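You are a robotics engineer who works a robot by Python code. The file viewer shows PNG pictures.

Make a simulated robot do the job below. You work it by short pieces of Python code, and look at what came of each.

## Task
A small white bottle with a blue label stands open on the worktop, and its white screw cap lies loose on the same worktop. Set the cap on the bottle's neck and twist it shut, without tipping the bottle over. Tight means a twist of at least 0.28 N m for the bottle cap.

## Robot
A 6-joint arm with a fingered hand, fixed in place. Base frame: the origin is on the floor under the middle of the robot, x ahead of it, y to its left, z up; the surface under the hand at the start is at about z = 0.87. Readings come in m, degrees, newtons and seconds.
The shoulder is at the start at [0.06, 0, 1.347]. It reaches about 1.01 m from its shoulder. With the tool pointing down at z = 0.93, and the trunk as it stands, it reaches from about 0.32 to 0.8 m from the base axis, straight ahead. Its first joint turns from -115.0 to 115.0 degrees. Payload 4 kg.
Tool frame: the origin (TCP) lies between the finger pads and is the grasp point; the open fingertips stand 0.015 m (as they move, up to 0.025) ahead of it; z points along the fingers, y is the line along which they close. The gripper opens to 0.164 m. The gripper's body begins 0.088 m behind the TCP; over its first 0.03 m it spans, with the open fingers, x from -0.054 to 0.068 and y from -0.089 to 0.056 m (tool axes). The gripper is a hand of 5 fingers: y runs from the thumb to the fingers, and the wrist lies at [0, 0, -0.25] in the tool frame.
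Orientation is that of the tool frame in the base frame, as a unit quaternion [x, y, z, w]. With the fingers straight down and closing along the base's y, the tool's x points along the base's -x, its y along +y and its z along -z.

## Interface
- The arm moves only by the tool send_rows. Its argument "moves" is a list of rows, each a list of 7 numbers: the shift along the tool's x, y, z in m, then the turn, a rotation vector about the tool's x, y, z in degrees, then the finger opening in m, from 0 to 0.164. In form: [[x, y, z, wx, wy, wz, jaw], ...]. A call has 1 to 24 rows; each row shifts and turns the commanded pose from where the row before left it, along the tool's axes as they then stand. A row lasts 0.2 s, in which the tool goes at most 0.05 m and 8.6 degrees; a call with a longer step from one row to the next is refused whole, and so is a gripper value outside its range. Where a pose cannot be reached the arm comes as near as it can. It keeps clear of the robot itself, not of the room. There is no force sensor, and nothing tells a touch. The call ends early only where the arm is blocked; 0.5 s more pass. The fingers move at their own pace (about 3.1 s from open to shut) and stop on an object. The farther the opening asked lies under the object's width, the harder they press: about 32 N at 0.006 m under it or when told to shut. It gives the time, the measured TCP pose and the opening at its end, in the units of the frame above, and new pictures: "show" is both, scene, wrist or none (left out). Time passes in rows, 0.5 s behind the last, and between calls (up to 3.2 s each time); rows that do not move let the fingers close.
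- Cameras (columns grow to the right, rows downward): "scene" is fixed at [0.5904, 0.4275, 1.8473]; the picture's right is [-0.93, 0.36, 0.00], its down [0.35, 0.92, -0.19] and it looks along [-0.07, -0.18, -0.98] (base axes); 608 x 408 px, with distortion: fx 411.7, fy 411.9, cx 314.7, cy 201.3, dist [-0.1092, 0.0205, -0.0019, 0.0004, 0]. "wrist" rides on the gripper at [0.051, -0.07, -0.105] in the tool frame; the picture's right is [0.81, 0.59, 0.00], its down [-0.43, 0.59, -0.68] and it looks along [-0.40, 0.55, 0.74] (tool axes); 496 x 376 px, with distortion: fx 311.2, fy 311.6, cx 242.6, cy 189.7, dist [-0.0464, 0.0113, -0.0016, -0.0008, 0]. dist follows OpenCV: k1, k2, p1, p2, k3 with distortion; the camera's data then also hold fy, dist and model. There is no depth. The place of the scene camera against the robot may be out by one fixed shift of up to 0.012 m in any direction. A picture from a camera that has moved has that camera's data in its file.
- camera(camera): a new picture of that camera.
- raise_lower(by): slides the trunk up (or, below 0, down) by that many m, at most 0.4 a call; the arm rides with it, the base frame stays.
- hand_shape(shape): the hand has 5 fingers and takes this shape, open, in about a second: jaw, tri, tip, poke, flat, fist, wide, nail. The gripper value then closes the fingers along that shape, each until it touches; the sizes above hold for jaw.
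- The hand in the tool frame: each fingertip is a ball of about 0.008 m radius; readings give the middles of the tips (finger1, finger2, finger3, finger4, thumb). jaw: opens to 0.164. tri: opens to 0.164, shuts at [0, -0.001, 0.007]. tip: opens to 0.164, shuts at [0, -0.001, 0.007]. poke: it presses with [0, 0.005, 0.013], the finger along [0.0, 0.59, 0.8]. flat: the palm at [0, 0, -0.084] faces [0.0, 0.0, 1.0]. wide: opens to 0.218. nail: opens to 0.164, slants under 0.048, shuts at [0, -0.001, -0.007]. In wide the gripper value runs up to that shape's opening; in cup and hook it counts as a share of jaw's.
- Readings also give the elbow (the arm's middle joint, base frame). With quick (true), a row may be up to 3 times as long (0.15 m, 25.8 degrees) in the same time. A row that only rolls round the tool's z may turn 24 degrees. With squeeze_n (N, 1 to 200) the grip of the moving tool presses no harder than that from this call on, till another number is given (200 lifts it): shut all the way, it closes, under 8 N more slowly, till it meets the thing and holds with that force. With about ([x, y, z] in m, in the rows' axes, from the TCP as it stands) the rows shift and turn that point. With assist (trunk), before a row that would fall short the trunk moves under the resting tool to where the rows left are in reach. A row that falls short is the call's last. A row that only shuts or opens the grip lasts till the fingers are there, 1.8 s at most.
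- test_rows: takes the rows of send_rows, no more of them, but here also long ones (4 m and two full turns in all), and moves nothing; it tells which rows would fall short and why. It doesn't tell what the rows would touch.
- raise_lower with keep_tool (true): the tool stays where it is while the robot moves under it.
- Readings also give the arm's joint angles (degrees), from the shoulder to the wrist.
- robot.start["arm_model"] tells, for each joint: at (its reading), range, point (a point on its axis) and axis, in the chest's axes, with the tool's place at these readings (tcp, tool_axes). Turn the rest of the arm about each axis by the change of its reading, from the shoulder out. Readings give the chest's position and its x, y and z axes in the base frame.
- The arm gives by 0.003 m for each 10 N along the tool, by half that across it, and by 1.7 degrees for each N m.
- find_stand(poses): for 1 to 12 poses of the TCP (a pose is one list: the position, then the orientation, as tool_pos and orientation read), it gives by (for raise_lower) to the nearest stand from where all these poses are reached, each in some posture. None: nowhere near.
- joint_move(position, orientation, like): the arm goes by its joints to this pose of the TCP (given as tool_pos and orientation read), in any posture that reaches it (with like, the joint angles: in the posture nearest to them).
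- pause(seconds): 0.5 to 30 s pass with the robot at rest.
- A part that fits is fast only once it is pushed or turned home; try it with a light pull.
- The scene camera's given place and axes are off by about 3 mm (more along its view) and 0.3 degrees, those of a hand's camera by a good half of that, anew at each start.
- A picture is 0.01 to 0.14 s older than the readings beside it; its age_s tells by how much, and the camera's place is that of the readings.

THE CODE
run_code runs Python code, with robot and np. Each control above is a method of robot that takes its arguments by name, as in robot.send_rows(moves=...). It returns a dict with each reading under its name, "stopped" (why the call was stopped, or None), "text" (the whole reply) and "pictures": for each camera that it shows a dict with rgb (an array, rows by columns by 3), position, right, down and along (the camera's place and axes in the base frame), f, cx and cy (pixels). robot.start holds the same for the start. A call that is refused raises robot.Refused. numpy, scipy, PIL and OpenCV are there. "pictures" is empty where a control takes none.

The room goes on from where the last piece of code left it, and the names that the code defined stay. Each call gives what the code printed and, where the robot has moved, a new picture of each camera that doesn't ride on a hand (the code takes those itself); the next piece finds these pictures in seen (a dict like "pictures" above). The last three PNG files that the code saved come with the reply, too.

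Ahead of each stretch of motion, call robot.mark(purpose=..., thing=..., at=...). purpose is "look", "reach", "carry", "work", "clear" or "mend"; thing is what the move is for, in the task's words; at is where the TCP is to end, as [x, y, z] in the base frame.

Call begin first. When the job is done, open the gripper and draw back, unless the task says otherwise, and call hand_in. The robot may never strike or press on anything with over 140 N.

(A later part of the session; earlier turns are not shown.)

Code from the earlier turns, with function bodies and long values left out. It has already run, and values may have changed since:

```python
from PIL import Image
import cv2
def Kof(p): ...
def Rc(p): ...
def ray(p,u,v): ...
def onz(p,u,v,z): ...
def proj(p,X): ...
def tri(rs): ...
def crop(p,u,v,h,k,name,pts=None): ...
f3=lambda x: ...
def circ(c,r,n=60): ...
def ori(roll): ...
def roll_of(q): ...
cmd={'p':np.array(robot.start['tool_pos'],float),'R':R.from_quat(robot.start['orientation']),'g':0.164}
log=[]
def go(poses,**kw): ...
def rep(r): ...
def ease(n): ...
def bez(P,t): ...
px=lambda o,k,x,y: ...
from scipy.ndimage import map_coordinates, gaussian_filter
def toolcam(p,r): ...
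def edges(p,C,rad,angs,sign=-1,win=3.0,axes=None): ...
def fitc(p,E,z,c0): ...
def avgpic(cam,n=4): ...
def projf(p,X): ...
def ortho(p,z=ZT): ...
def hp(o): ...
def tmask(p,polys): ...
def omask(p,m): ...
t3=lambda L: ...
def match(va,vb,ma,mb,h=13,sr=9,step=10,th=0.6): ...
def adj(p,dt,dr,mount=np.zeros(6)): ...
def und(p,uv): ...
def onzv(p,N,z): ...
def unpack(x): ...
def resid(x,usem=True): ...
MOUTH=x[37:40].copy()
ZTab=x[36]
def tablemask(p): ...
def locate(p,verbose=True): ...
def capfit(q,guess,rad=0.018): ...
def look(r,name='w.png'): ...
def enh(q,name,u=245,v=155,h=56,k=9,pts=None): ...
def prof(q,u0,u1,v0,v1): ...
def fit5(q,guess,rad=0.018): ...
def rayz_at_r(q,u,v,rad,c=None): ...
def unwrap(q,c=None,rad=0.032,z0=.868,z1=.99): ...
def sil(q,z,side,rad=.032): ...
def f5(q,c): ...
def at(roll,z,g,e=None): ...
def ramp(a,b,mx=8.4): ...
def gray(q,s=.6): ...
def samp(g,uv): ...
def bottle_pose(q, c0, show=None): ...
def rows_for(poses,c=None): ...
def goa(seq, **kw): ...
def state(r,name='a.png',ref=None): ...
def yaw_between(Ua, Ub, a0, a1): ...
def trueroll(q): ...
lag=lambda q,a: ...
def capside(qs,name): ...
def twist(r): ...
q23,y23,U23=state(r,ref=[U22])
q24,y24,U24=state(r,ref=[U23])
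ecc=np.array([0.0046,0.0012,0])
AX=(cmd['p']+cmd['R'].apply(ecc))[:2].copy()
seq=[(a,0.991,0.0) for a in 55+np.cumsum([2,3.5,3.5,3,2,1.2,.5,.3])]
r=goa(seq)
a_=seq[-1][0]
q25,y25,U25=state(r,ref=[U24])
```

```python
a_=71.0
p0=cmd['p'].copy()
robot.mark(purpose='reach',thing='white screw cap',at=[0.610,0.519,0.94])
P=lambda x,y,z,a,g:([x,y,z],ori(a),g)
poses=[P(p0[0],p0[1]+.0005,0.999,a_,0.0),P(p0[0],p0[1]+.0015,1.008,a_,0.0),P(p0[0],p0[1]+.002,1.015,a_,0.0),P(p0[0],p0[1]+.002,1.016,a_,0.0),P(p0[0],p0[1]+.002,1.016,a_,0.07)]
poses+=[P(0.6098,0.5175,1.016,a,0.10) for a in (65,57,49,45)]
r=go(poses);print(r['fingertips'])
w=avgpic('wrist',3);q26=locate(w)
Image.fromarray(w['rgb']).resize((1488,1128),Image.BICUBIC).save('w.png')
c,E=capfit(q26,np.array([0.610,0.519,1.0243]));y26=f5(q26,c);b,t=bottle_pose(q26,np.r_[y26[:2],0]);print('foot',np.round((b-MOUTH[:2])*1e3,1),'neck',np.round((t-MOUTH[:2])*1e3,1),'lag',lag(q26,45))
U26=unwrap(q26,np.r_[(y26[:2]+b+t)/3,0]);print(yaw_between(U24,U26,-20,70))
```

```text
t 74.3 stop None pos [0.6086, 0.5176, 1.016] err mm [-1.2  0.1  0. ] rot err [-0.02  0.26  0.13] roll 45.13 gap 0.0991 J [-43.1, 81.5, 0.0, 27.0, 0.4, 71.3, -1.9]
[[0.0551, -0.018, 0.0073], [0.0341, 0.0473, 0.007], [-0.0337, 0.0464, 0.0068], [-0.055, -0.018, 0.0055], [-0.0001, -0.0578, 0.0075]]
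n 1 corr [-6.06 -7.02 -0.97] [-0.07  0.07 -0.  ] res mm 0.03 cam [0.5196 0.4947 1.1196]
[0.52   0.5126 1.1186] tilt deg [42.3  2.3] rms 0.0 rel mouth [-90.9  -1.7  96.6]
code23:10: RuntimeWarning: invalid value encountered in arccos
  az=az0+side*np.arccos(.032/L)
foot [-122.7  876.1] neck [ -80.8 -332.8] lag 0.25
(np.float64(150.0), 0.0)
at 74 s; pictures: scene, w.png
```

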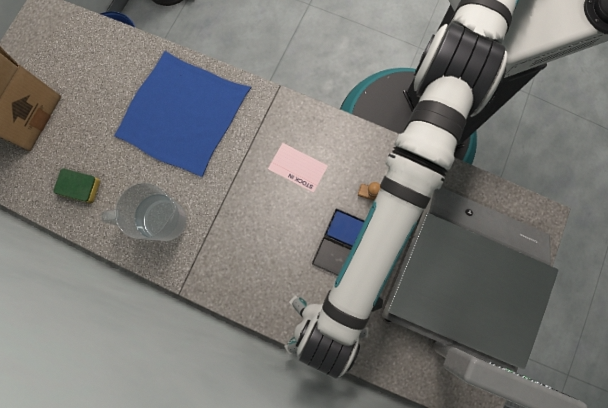

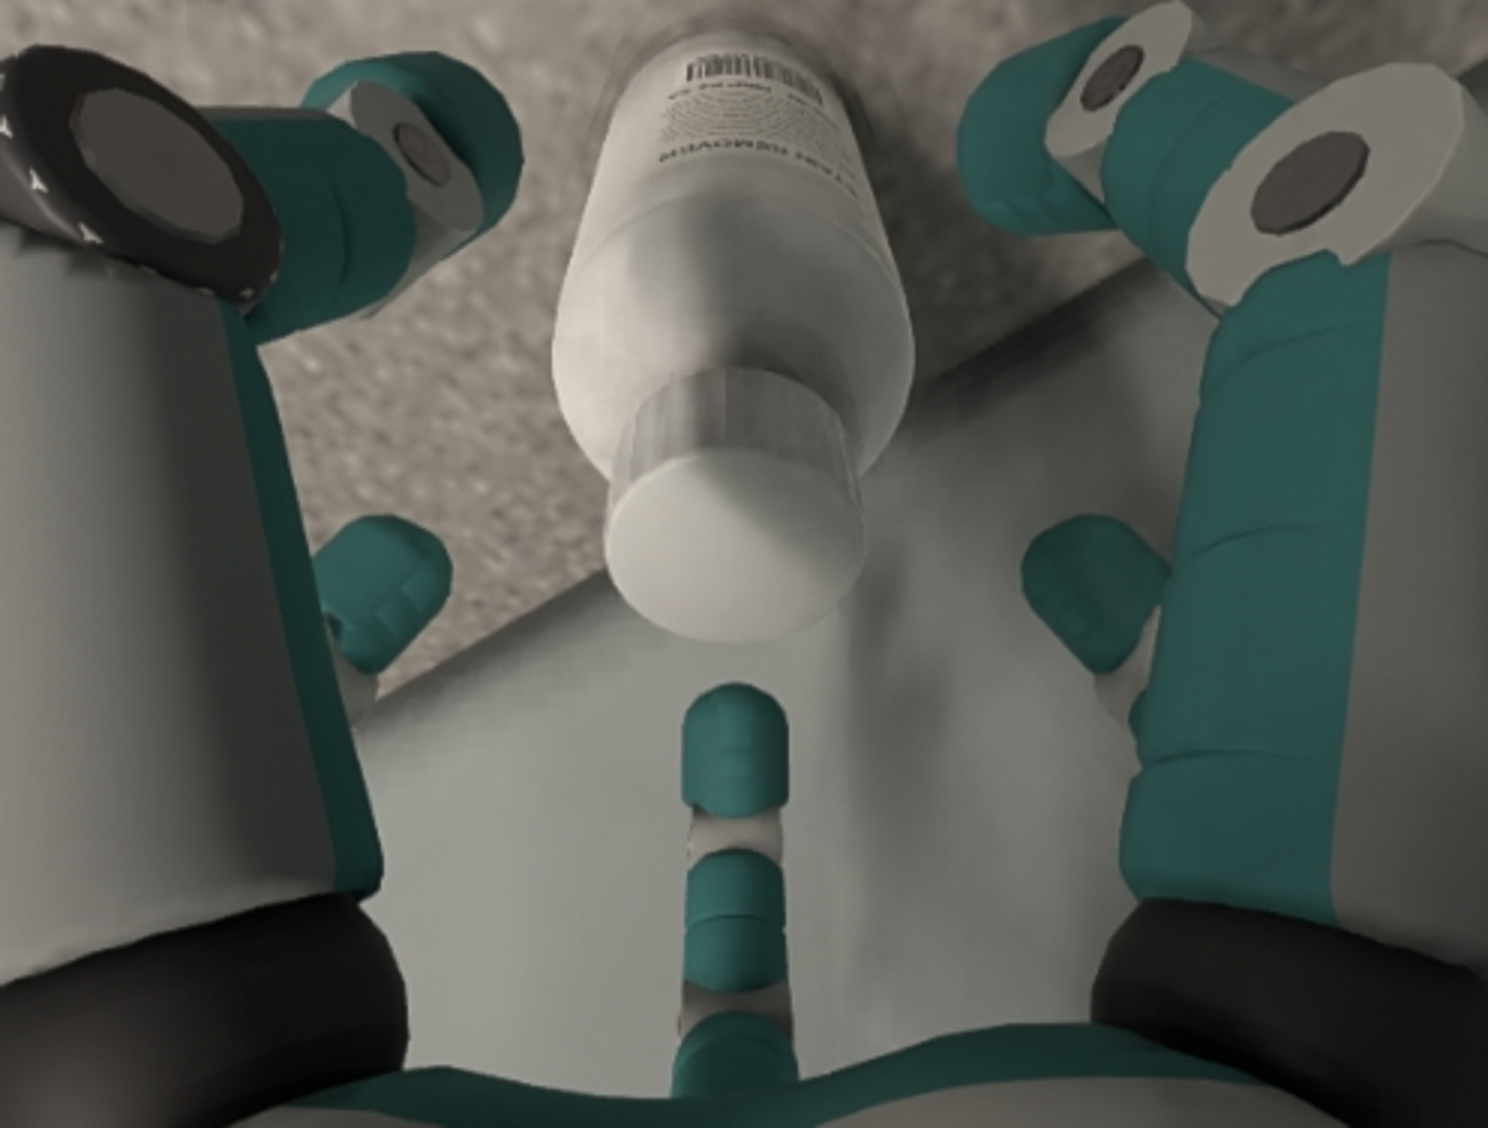

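```python
handfree=t3([[(260,3),(1080,3),(940,110),(950,210),(1020,260),(1100,255),(900,390),(620,550),(400,665),(470,590),(440,510),(320,520),(275,350),(440,290),(540,190),(510,80),(420,35),(300,80),(260,95)]])
q26=locate(w)
c,E=capfit(q26,onz(q26,244.5,181.5,1.0243));print(c);y26=f5(q26,c);b,t=bottle_pose(q26,np.r_[c[:2],0]);print('foot',np.round((b-MOUTH[:2])*1e3,1),'neck',np.round((t-MOUTH[:2])*1e3,1),'lag',lag(q26,45))
print('cap at z=1.0243',onz(q26,244.5,179.5,1.0243))
U26=unwrap(q26,np.r_[(c[:2]+b+t)/3,0]);print(yaw_between(U24,U26,-20,70))
tc=toolcam(w,r)
def inplane(u,v,az,off):
    o,d=ray(tc,u,v);e=np.array([np.cos(np.radians(az)),np.sin(np.radians(az)),0]);n=np.cross([0,0,1],e)
    t_=(off-o@n)/(d@n);X=o+t_*d;return round(X@e,4),round(X[2],4)
for nm,u,v in (('f1 PIP',1310,182),('f1 PIP outer',1484,130),('f1 DIP',1112,78),('f1 inner prox',1200,450),('f1 inner base',1125,860)): print(nm,inplane(f3(u),f3(v),-18,-0.009))
for nm,u,v in (('th PIP',155,165),('th DIP',422,152),('th inner base',380,870)): print(nm,inplane(f3(u),f3(v),-90,0.010))
crop(q26,244,120,100,6,'a.png',proj(q26,np.vstack([circ(c,.018),circ([c[0],c[1],.9804],.032)])))
```

```text
n 114 corr [-0.08  0.91  0.33] [ 0.07  0.06 -0.04] res mm 0.06 cam [0.5256 0.5026 1.1209]
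[0.61024839 0.51684946 1.02432702]
[0.6102 0.517  1.0245] tilt deg [0.6 1.4] rms 0.43 rel mouth [-0.6  2.6  2.4]
foot [-1.1  2.2] neck [-1.7  2.6] lag 0.28
cap at z=1.0243 [0.60766684 0.51644277 1.0243    ]
(np.float64(6.5), 0.79)
f1 PIP (np.float64(0.0724), np.float64(-0.0454))
f1 PIP outer (np.float64(0.0792), np.float64(-0.0525))
f1 DIP (np.float64(0.0692), np.float64(-0.0129))
f1 inner prox (np.float64(0.0584), np.float64(-0.0585))
f1 inner base (np.float64(0.0449), np.float64(-0.0794))
th PIP (np.float64(0.0741), np.float64(-0.0482))
th DIP (np.float64(0.0627), np.float64(-0.0188))
th inner base (np.float64(0.0458), np.float64(-0.0807))
a.png origin 144 20 k 6
at 74 s; pictures: a.png
```

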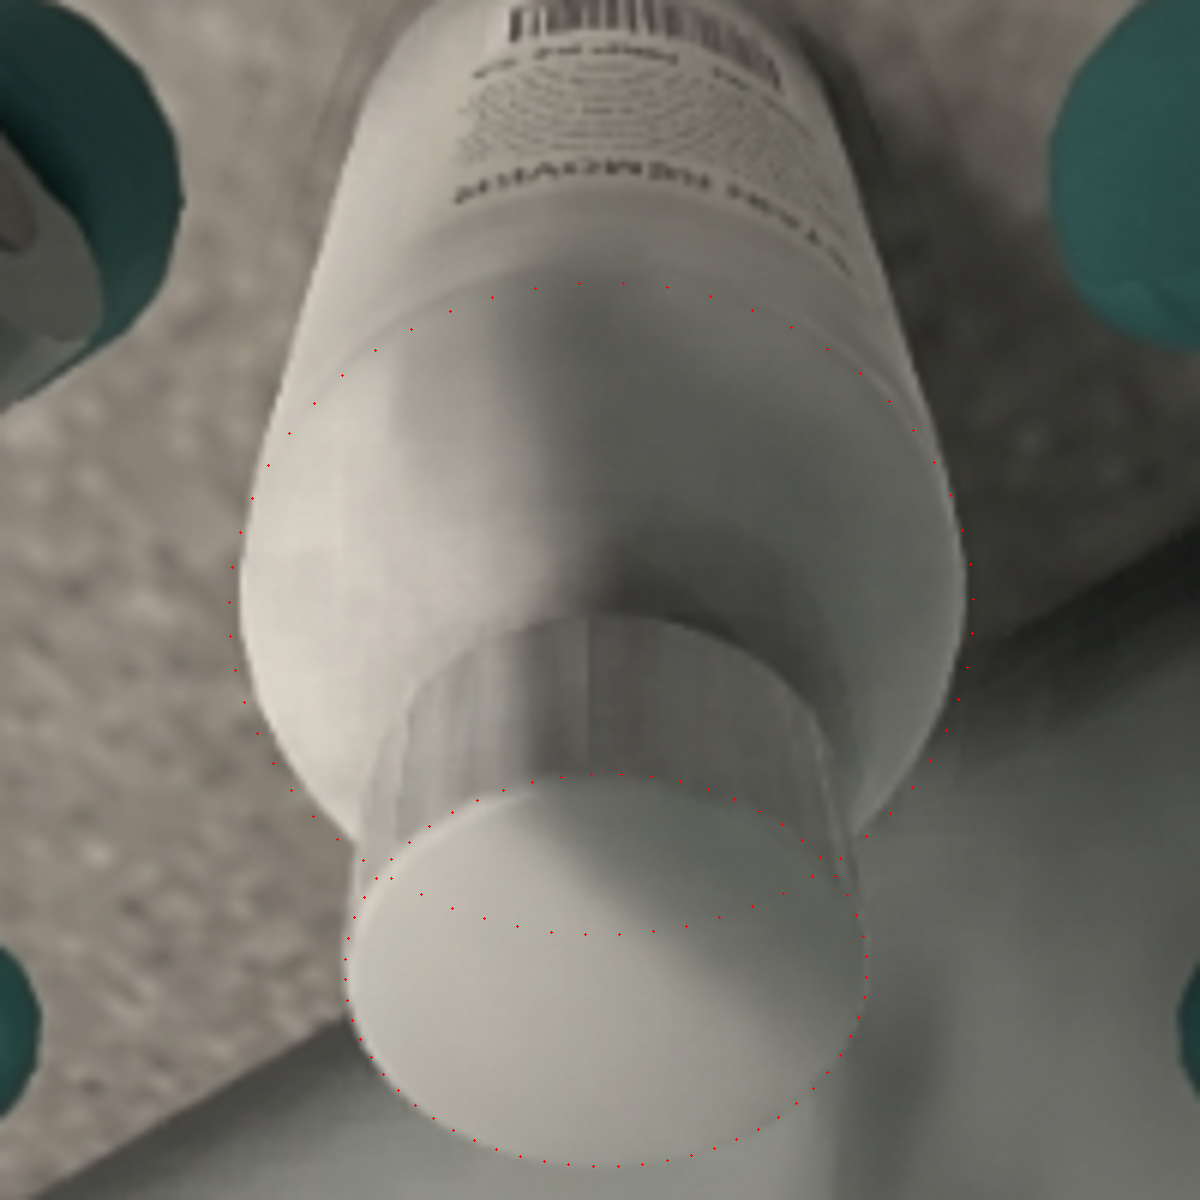

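```python
robot.mark(purpose='reach',thing='white screw cap',at=[0.6098,0.5175,0.945])
r=robot.raise_lower(by=-0.071)
cmd['p']=cmd['p']+[0,0,-0.071];rep(r);log.append(r);print(r['chest position'],r['trunk travel left (down, up)'])
w27=avgpic('wrist',3);Image.fromarray(w27['rgb']).resize((1488,1128),Image.BICUBIC).save('w.png')
```

```text
t 75.7 stop None pos [0.6086, 0.5173, 0.9445] err mm [-1.2 -0.2 -0.5] rot err [-0.02  0.26  0.18] roll 45.18 gap 0.0991 J [-43.1, 81.3, 0.0, 27.0, 0.4, 71.5, -1.9]
[0.0026, 0.0047, 1.272] [-0.804, 0.186]
at 76 s; pictures: scene, w.png
```

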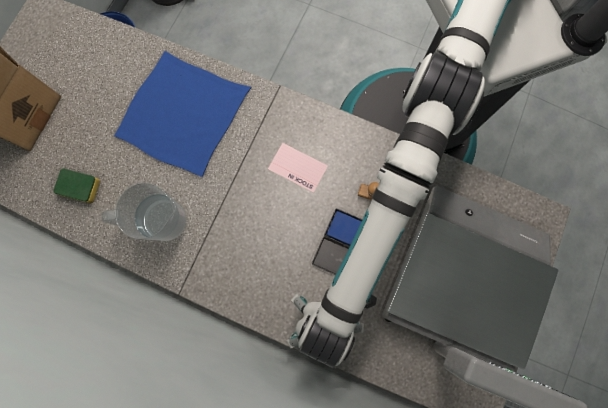

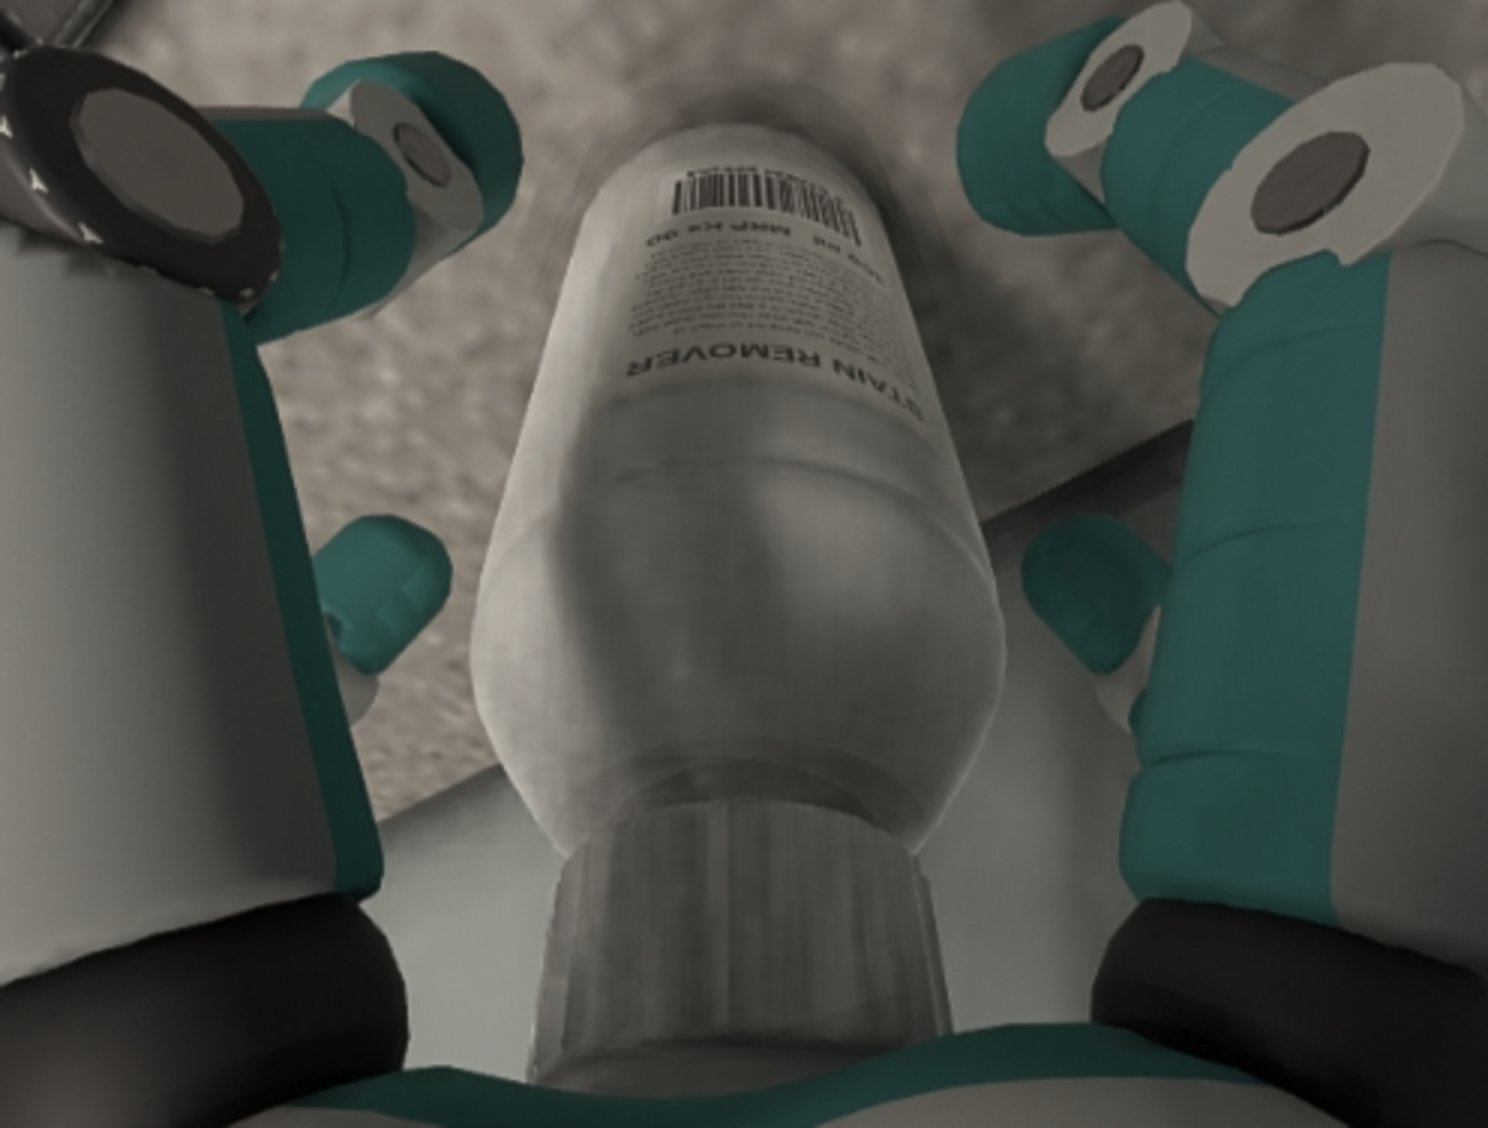

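```python
robot.mark(purpose='work',thing='white screw cap',at=[0.6093,0.517,0.925])
p0=cmd['p'].copy()
poses=[P(p0[0]-d,p0[1]-d,z,45,0.10) for d,z in ((0,.942),(0,.939),(.0002,.935),(.0004,.931),(.0005,.927),(.0006,.925))]
r=go(poses);print(r['chest axes'][2],r['fingertips'])
w28=avgpic('wrist',3);Image.fromarray(w28['rgb']).resize((1488,1128),Image.BICUBIC).save('w.png')
```

```text
t 77.1 stop None pos [0.6101, 0.518, 0.9372] err mm [ 0.9  1.1 12.2] rot err [-0.53  0.22  0.18] roll 45.18 gap 0.0991 J [-43.1, 83.3, 0.0, 24.7, 0.3, 71.4, -1.9]
[0.0004, 0.0018, 1.0] [[0.0551, -0.018, 0.0073], [0.0341, 0.0473, 0.007], [-0.0337, 0.0464, 0.0068], [-0.055, -0.018, 0.0055], [-0.0001, -0.0578, 0.0075]]
at 77 s; pictures: scene, w.png
```

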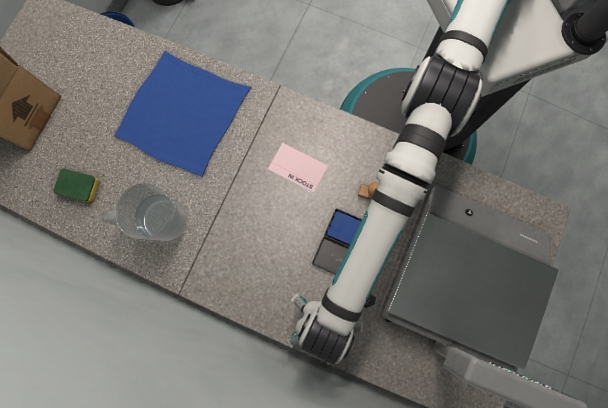

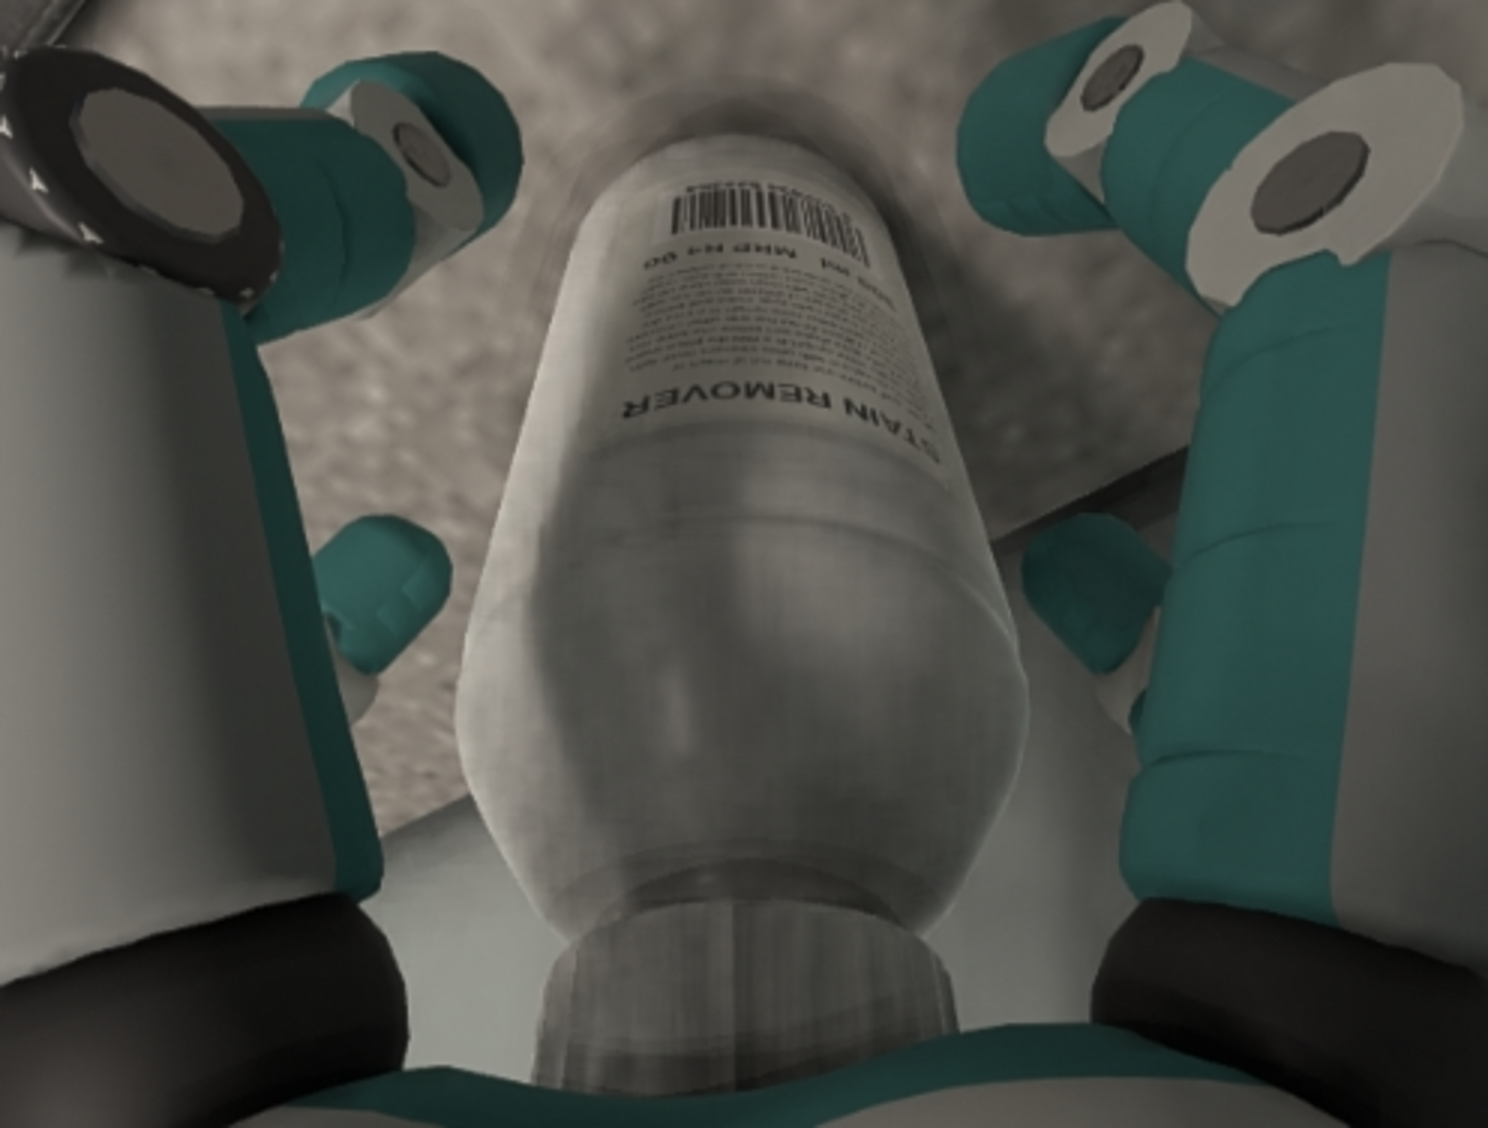

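```python
handfree=t3([[(150,3),(1080,3),(940,110),(950,210),(1020,260),(1100,255),(1170,320),(1170,440),(1030,500),(900,400),(500,700),(470,770),(400,805),(385,720),(470,590),(440,510),(320,520),(275,350),(440,290),(540,190),(510,80),(420,35),(300,80),(260,95)]])
MOUTH0=MOUTH.copy();MOUTH=np.array([0.6100,0.5169,1.022])
q27=locate(w27);q28=locate(w28);print(lag(q27,45),lag(q28,45))
p0=cmd['p'].copy()
seq=[(45,0.923),(45,0.921)]+[(a,0.921) for a in 45+np.cumsum([1.5,3,3,2.5,1.2,.5,.3])]
r=go([P(p0[0],p0[1],z,a,0.10) for a,z in seq]);a_=seq[-1][0];print(a_,r['chest axes'][2],'j7 lag',r['joint angles'][6]-a_+r['joint angles'][0]+90)
w29=avgpic('wrist',3);Image.fromarray(w29['rgb']).resize((1488,1128),Image.BICUBIC).save('w.png')
q29=locate(w29);print('lag',lag(q29,a_))
```

```text
n 49 corr [ 1.22  0.36 -0.1 ] [ 0.01 -0.12 -0.08] res mm 0.04 cam [0.5261 0.5025 1.0502]
n 44 corr [1.38 0.34 0.14] [ 0.08 -0.07 -0.12] res mm 0.06 cam [0.5263 0.5016 1.0406]
0.32 0.31
t 79.1 stop None pos [0.6106, 0.5189, 0.9361] err mm [ 1.4  2.  15.1] rot err [-0.51  0.02 -0.54] roll 56.46 gap 0.0991 J [-43.2, 84.2, 0.0, 23.1, 0.0, 72.1, 9.7]
57.0 [-0.0001, 0.0013, 1.0] j7 lag -0.5
n 25 corr [ 0.97  0.08 -0.2 ] [-0.03 -0.04  0.05] res mm 0.07 cam [0.5243 0.5199 1.0402]
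lag -0.41
at 79 s; pictures: scene, w.png
```

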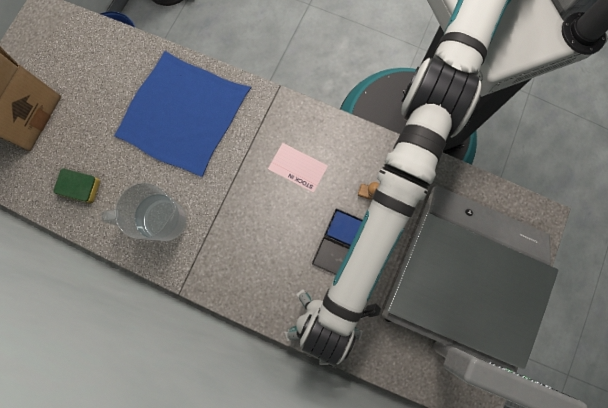

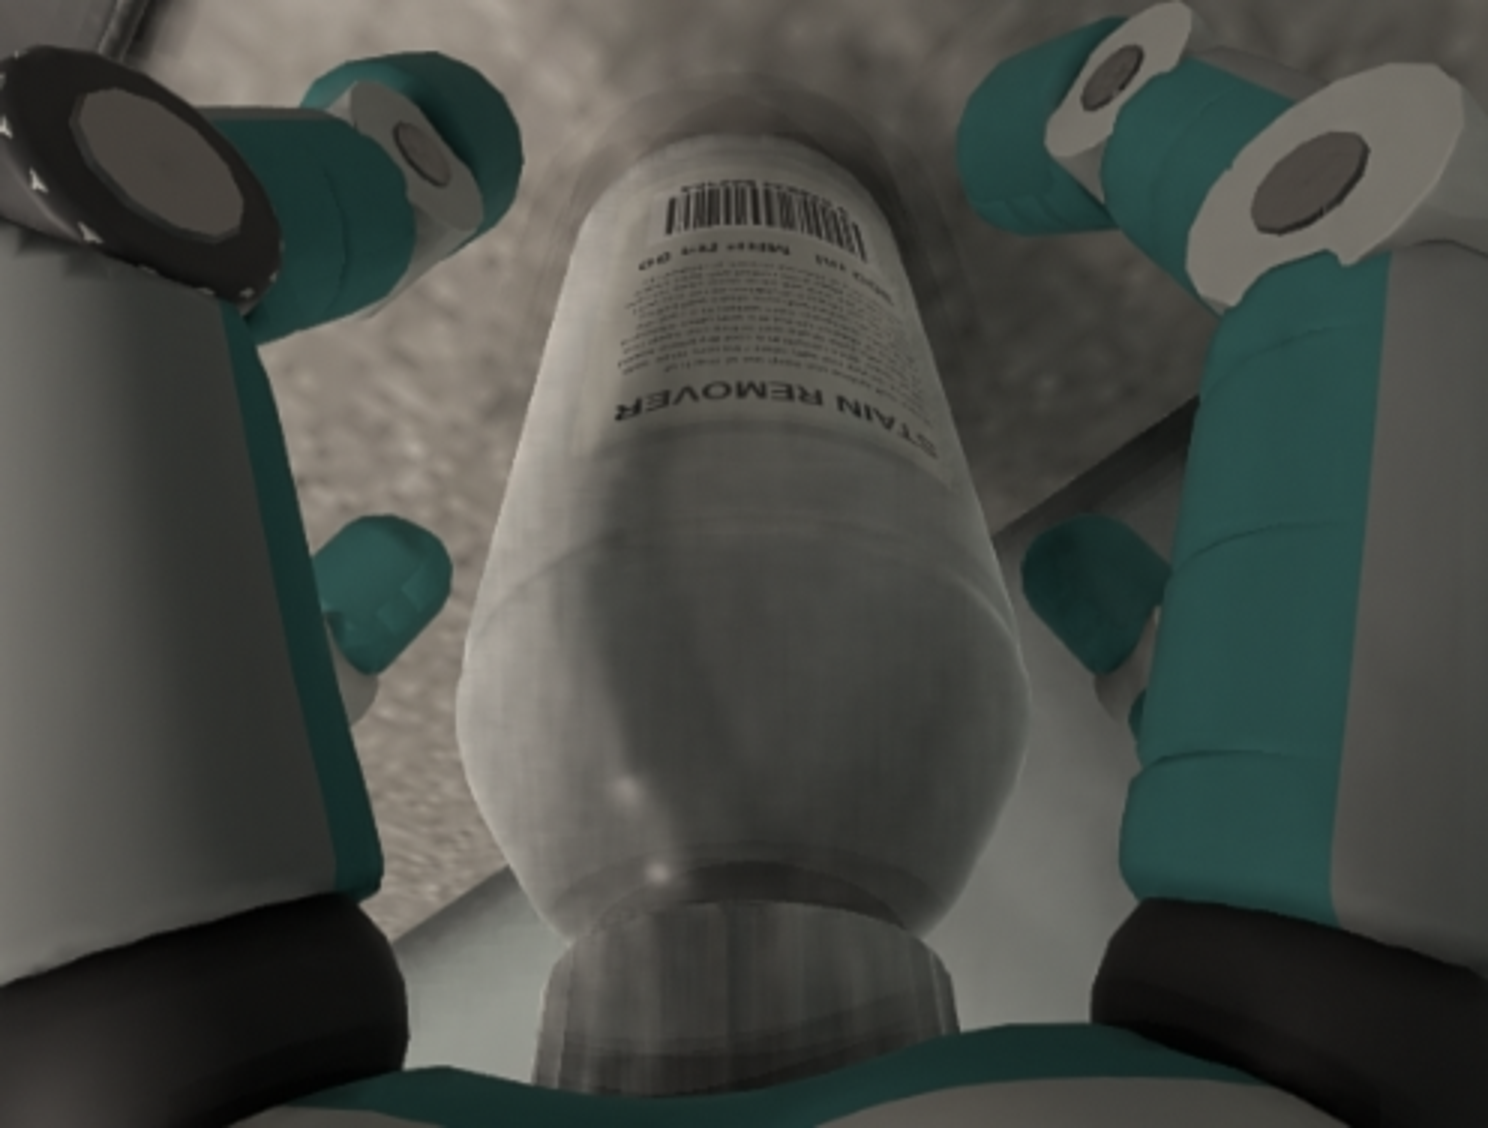

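```python
p0=cmd['p'].copy()
for zt in (0.912,0.906):
    print(zt,robot.test_rows(moves=rows_for([P(p0[0]-.0006,p0[1]-.0006,zt,57,0.1),P(p0[0]-.0006,p0[1]-.0006,zt,77,0.1)]))['text'].split('\n')[0:2])
e1=onz(q28,f3(1000),f3(537),ZTab);e2=onz(q28,f3(1185),f3(447),ZTab);e3=onz(q28,f3(400),f3(828),ZTab)
d=(e2-e3)[:2];n=np.array([d[1],-d[0]])/np.linalg.norm(d);print(e1,e2,e3,'edge dist',abs((e1[:2]-np.array(r['tool_pos'][:2]))@n))
def unw2(q,c,rad,z0,z1,dz,a0=150,a1=230):
    az=np.radians(np.arange(a0,a1,.1)); zz=np.arange(z1,z0,-dz); AZ,ZZ=np.meshgrid(az,zz)
    X=np.stack([c[0]+rad*np.cos(AZ),c[1]+rad*np.sin(AZ),ZZ],-1); u,v=projf(q,X)
    return cv2.remap(q['rgb'],u.astype(np.float32),v.astype(np.float32),cv2.INTER_CUBIC)
def stretch(im):
    g=im.astype(float).mean(2);g=g/gaussian_filter(g,40);return np.clip((g-1)*500+128,0,255).astype(np.uint8)
def cyl(q,cxy): return np.vstack([stretch(unw2(q,cxy,.018,1.0055,1.016,.0001,140,230)),stretch(unw2(q,cxy,.032,.948,.964,.0002,140,230))])
def axis_from(q):
    # bottle axis from the silhouettes and the ring
    b,t=bottle_pose(q,MOUTH);return b,t
for q in (q27,q28,q29): print([np.round((v-MOUTH[:2])*1e3,1) for v in axis_from(q)])
Image.fromarray(np.vstack([cyl(q,axis_from(q)[1]) for q in (q27,q28,q29)])).resize((1350,1110)).save('a.png')
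```

```text
0.912 ['every row is in reach', 'fingertips at the last pose, as now bent (base frame): [[0.578, 0.566, 0.905], [0.646, 0.56, 0.905], [0.662, 0.494, 0.905], [0.603, 0.458, 0.906], [0.552, 0.503, 0.905]]']
0.906 ['every row is in reach', 'fingertips at the last pose, as now bent (base frame): [[0.578, 0.566, 0.899], [0.646, 0.56, 0.899], [0.662, 0.494, 0.899], [0.603, 0.458, 0.9], [0.552, 0.503, 0.899]]']
[0.66303682 0.5911841  0.86959183] [0.63099858 0.62383158 0.86959183] [0.81799807 0.43521314 0.86959183] edge dist 0.08812969498222593
[array([-0.3, -0.2]), array([-0.6, -0.4])]
[array([-0.3, -0.3]), array([-0.4, -0.6])]
[array([-0.9,  1.1]), array([-1.1,  0.9])]
at 79 s; pictures: scene, a.png
```

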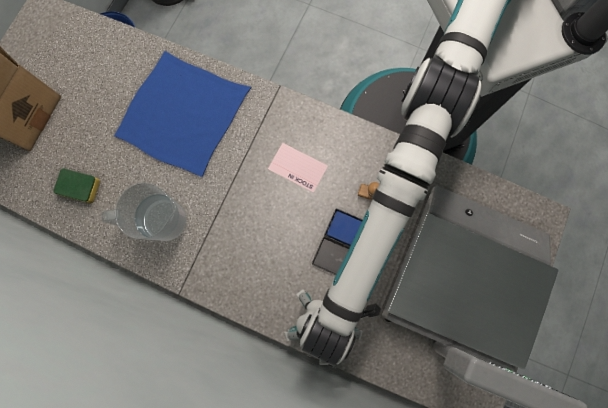

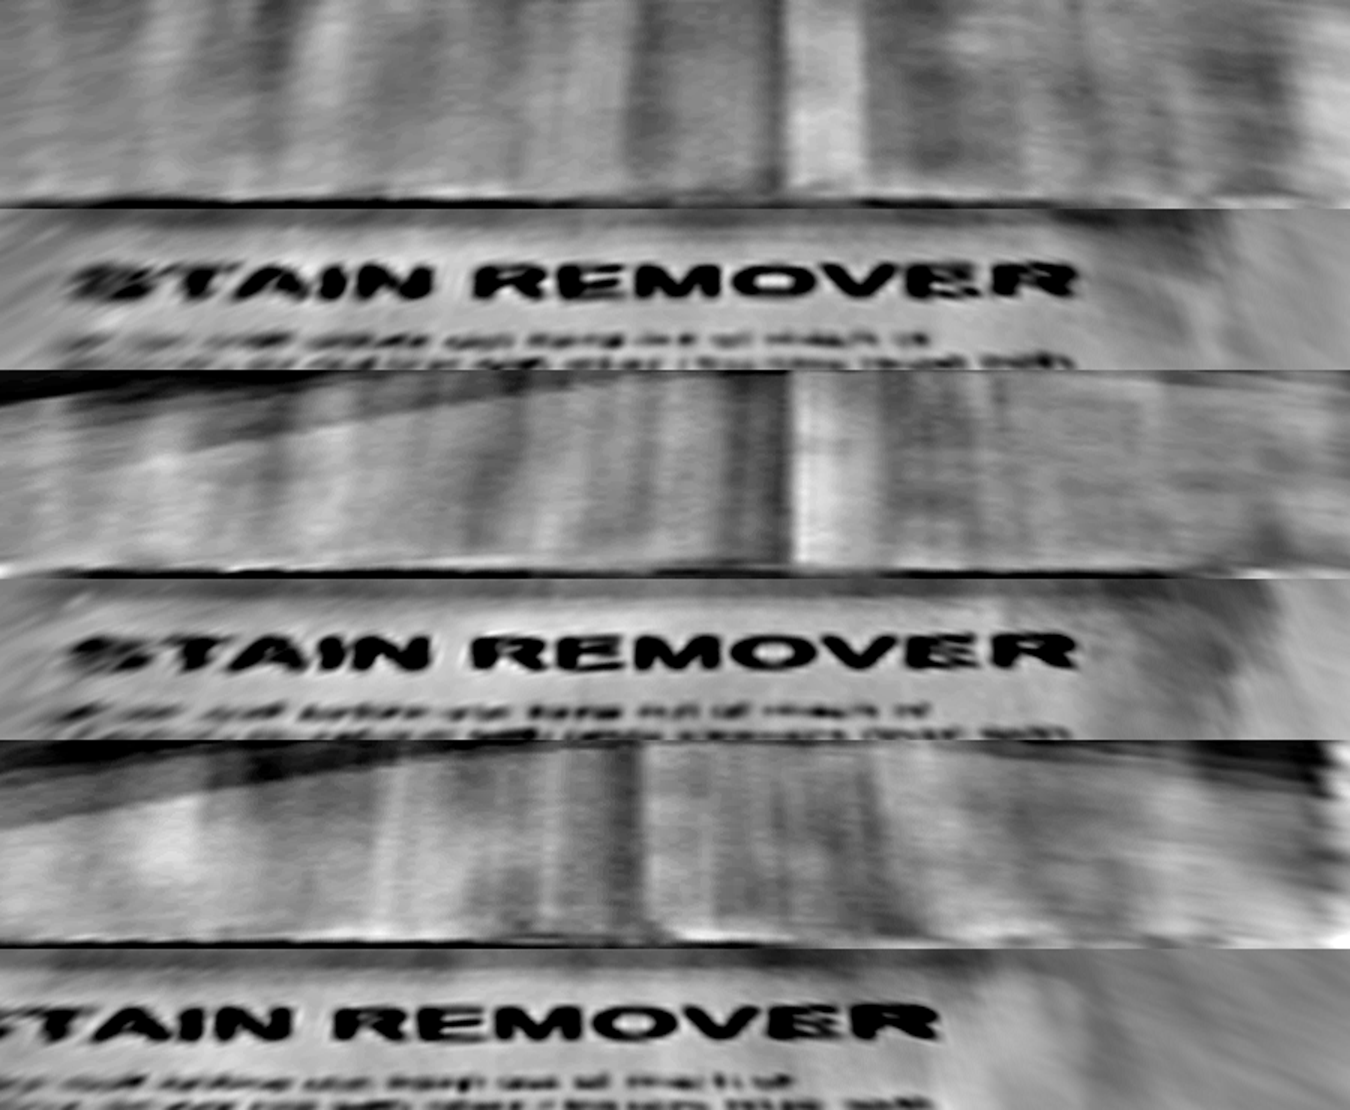

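```python
robot.mark(purpose='work',thing='white screw cap',at=[0.6085,0.5162,0.907])
seq=[(57,0.917,.0002),(57,0.913,.0004),(57,0.909,.0006),(57,0.907,.0007)]+[(a,0.907,.0007) for a in 57+np.cumsum([1.5,3,3,3,3,2.5,1.2,.5,.3])]
r=go([P(p0[0]-d,p0[1]-d,z,a,0.10) for a,z,d in seq]);a_=seq[-1][0];print(a_,r['chest axes'][2],'j7 lag',r['joint angles'][6]-a_+r['joint angles'][0]+90,r['fingertips'])
w30=avgpic('wrist',3);Image.fromarray(w30['rgb']).resize((1488,1128),Image.BICUBIC).save('w.png')
q30=locate(w30);print('lag',lag(q30,a_),[np.round((v-MOUTH[:2])*1e3,1) for v in axis_from(q30)])
def cyl(q,cxy,a0=120): return np.vstack([stretch(unw2(q,cxy,.018,1.0055,1.016,.0001,a0,a0+90)),stretch(unw2(q,cxy,.032,.948,.964,.0002,a0,a0+90))])
Image.fromarray(np.vstack([cyl(q,axis_from(q)[1]) for q in (q28,q29,q30)])).resize((1350,1110)).save('a.png')
```

```text
t 81.7 stop None pos [0.6102, 0.518, 0.9353] err mm [ 1.7  1.8 28.3] rot err [-0.89  0.54 -0.78] roll 74.22 gap 0.0991 J [-43.2, 85.3, 0.0, 21.4, 0.2, 72.3, 27.3]
75.0 [-0.0018, -0.0002, 1.0] j7 lag -0.9000000000000057 [[0.0551, -0.018, 0.0073], [0.0341, 0.0473, 0.007], [-0.0337, 0.0464, 0.0068], [-0.055, -0.018, 0.0055], [-0.0001, -0.0578, 0.0075]]
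n 22 corr [1.1  0.55 0.2 ] [ 0.01 -0.04 -0.02] res mm 0.07 cam [0.5286 0.5455 1.0402]
lag -0.68 [array([-1.1,  1.3]), array([-1.3,  0.7])]
at 82 s; pictures: scene, w.png, a.png
```

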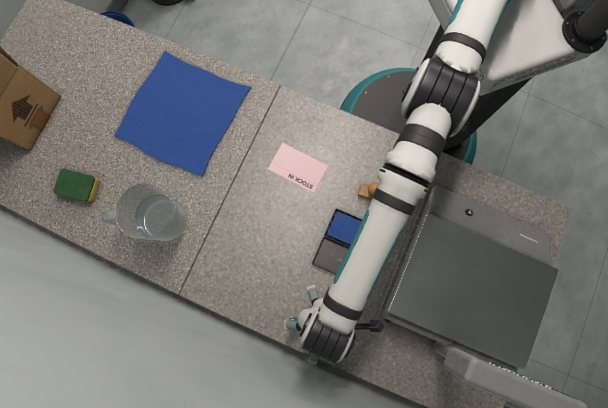

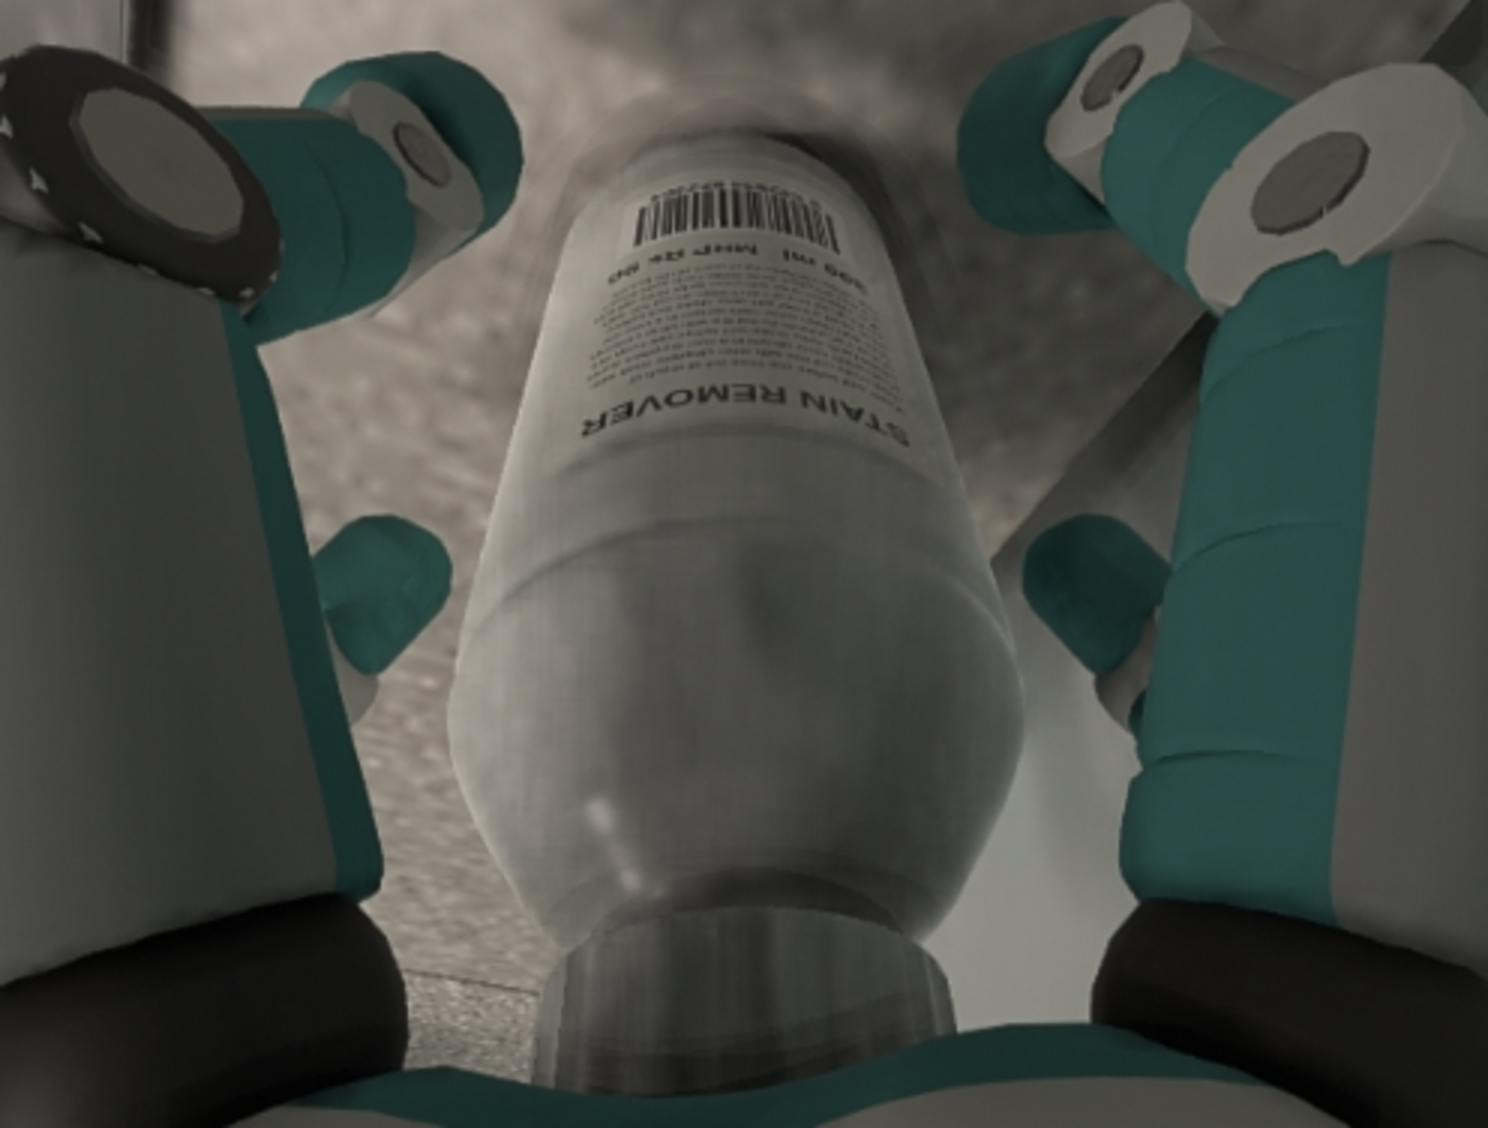

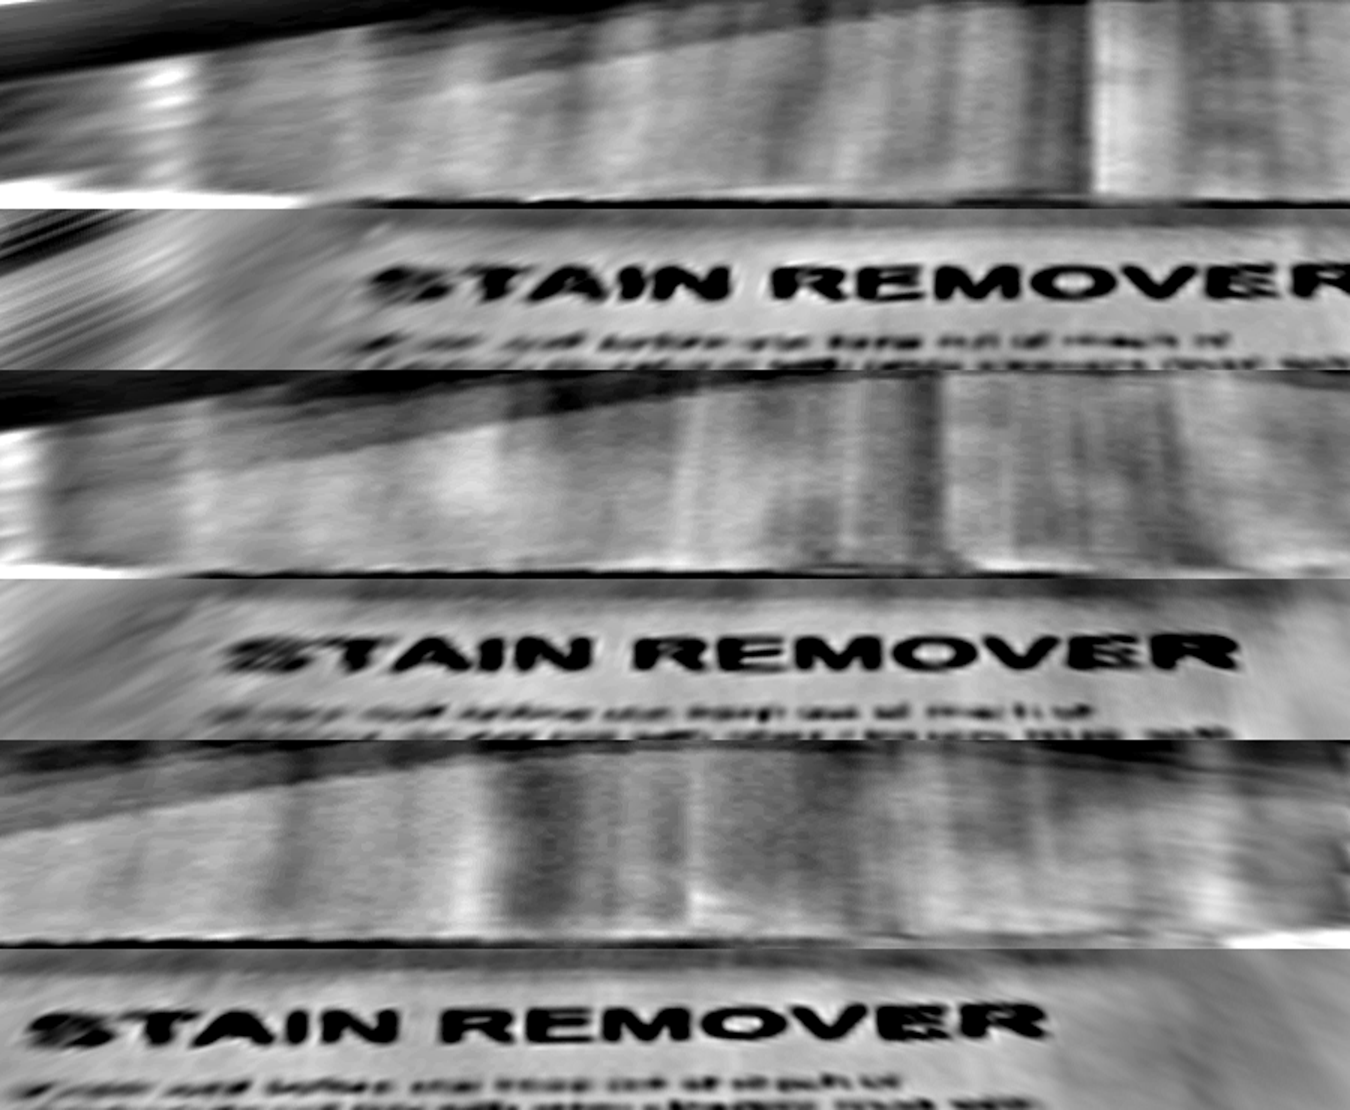

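```python
p0=cmd['p'].copy()
tt=robot.test_rows(moves=rows_for([P(p0[0]-.0003,p0[1]-.0003,0.9014,75,0.1),P(p0[0]-.0003,p0[1]-.0003,0.9014,90,0.1)]))['text'];print(tt.split('\n')[0])
tiltN=lambda r:(0.005-r['chest axes'][2][0]-r['chest axes'][2][1])/0.000243/0.3
print('now',tiltN(r))
if tt.startswith('every row'):
    robot.mark(purpose='work',thing='white screw cap',at=[float(p0[0]),float(p0[1]),0.9014])
    a_=75.;ok=True
    for i,z in enumerate((0.9053,0.9039,0.9026,0.9015)):
        d=.00007*(i+1); steps=[1.5] if i<3 else [1.5,2.5,2.5,1.5,.7,.3]
        an=a_+np.cumsum(steps)
        r=go([P(p0[0]-d,p0[1]-d,z,a,0.10) for a in an]);a_=an[-1]
        F=(r['tool_pos'][2]-z)/0.0003;print('  F by give',round(F),'F by chest tilt',round(tiltN(r)),'j7 lag',round(r['joint angles'][6]-a_+r['joint angles'][0]+90,2))
        if r['stopped'] or tiltN(r)>(0.9353-z)/0.0003+9: print('load rises faster');break
    w31=avgpic('wrist',3);Image.fromarray(w31['rgb']).resize((1488,1128),Image.BICUBIC).save('w.png')
    q31=locate(w31);print('lag',lag(q31,a_),[np.round((v-MOUTH[:2])*1e3,1) for v in axis_from(q31)],r['fingertips'])
    Image.fromarray(np.vstack([cyl(q,axis_from(q)[1],110) for q in (q29,q30,q31)])).resize((1350,1110)).save('a.png')
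```

```text
every row is in reach
now 96.02194787379973
t 82.4 stop None pos [0.6108, 0.5198, 0.9345] err mm [ 2.4  3.7 29.2] rot err [-0.99  0.78 -0.72] roll 75.78 gap 0.0991 J [-43.2, 85.6, 0.0, 20.9, 0.2, 72.3, 28.9]
  F by give 97 F by chest tilt 104 j7 lag -0.8
t 82.8 stop None pos [0.6109, 0.5202, 0.9344] err mm [ 2.5  4.1 30.5] rot err [-1.09  1.03 -0.91] roll 77.09 gap 0.0991 J [-43.2, 85.4, 0.0, 21.4, 0.2, 71.9, 30.2]
  F by give 102 F by chest tilt 111 j7 lag -1.0
t 83.3 stop None pos [0.6109, 0.5199, 0.9343] err mm [ 2.6  3.9 31.7] rot err [-1.04  0.72 -0.7 ] roll 78.8 gap 0.0991 J [-43.2, 86.7, 0.0, 19.0, 0.1, 73.2, 32.1]
  F by give 106 F by chest tilt 115 j7 lag -0.6
t 84.6 stop None pos [0.6092, 0.5192, 0.936] err mm [ 1.   3.3 34.5] rot err [-0.82  0.8  -0.93] roll 87.57 gap 0.0991 J [-43.2, 85.5, 0.0, 21.1, 0.0, 72.4, 40.8]
  F by give 115 F by chest tilt 103 j7 lag -0.9
n 27 corr [0.92 0.05 0.04] [ 0.02 -0.02  0.03] res mm 0.07 cam [0.5374 0.563  1.0391]
lag -0.84 [array([-0.8,  1.4]), array([-0.1, -0.1])] [[0.0551, -0.018, 0.0073], [0.0341, 0.0473, 0.007], [-0.0337, 0.0464, 0.0068], [-0.055, -0.018, 0.0055], [-0.0001, -0.0578, 0.0075]]
at 85 s; pictures: scene, w.png, a.png
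```

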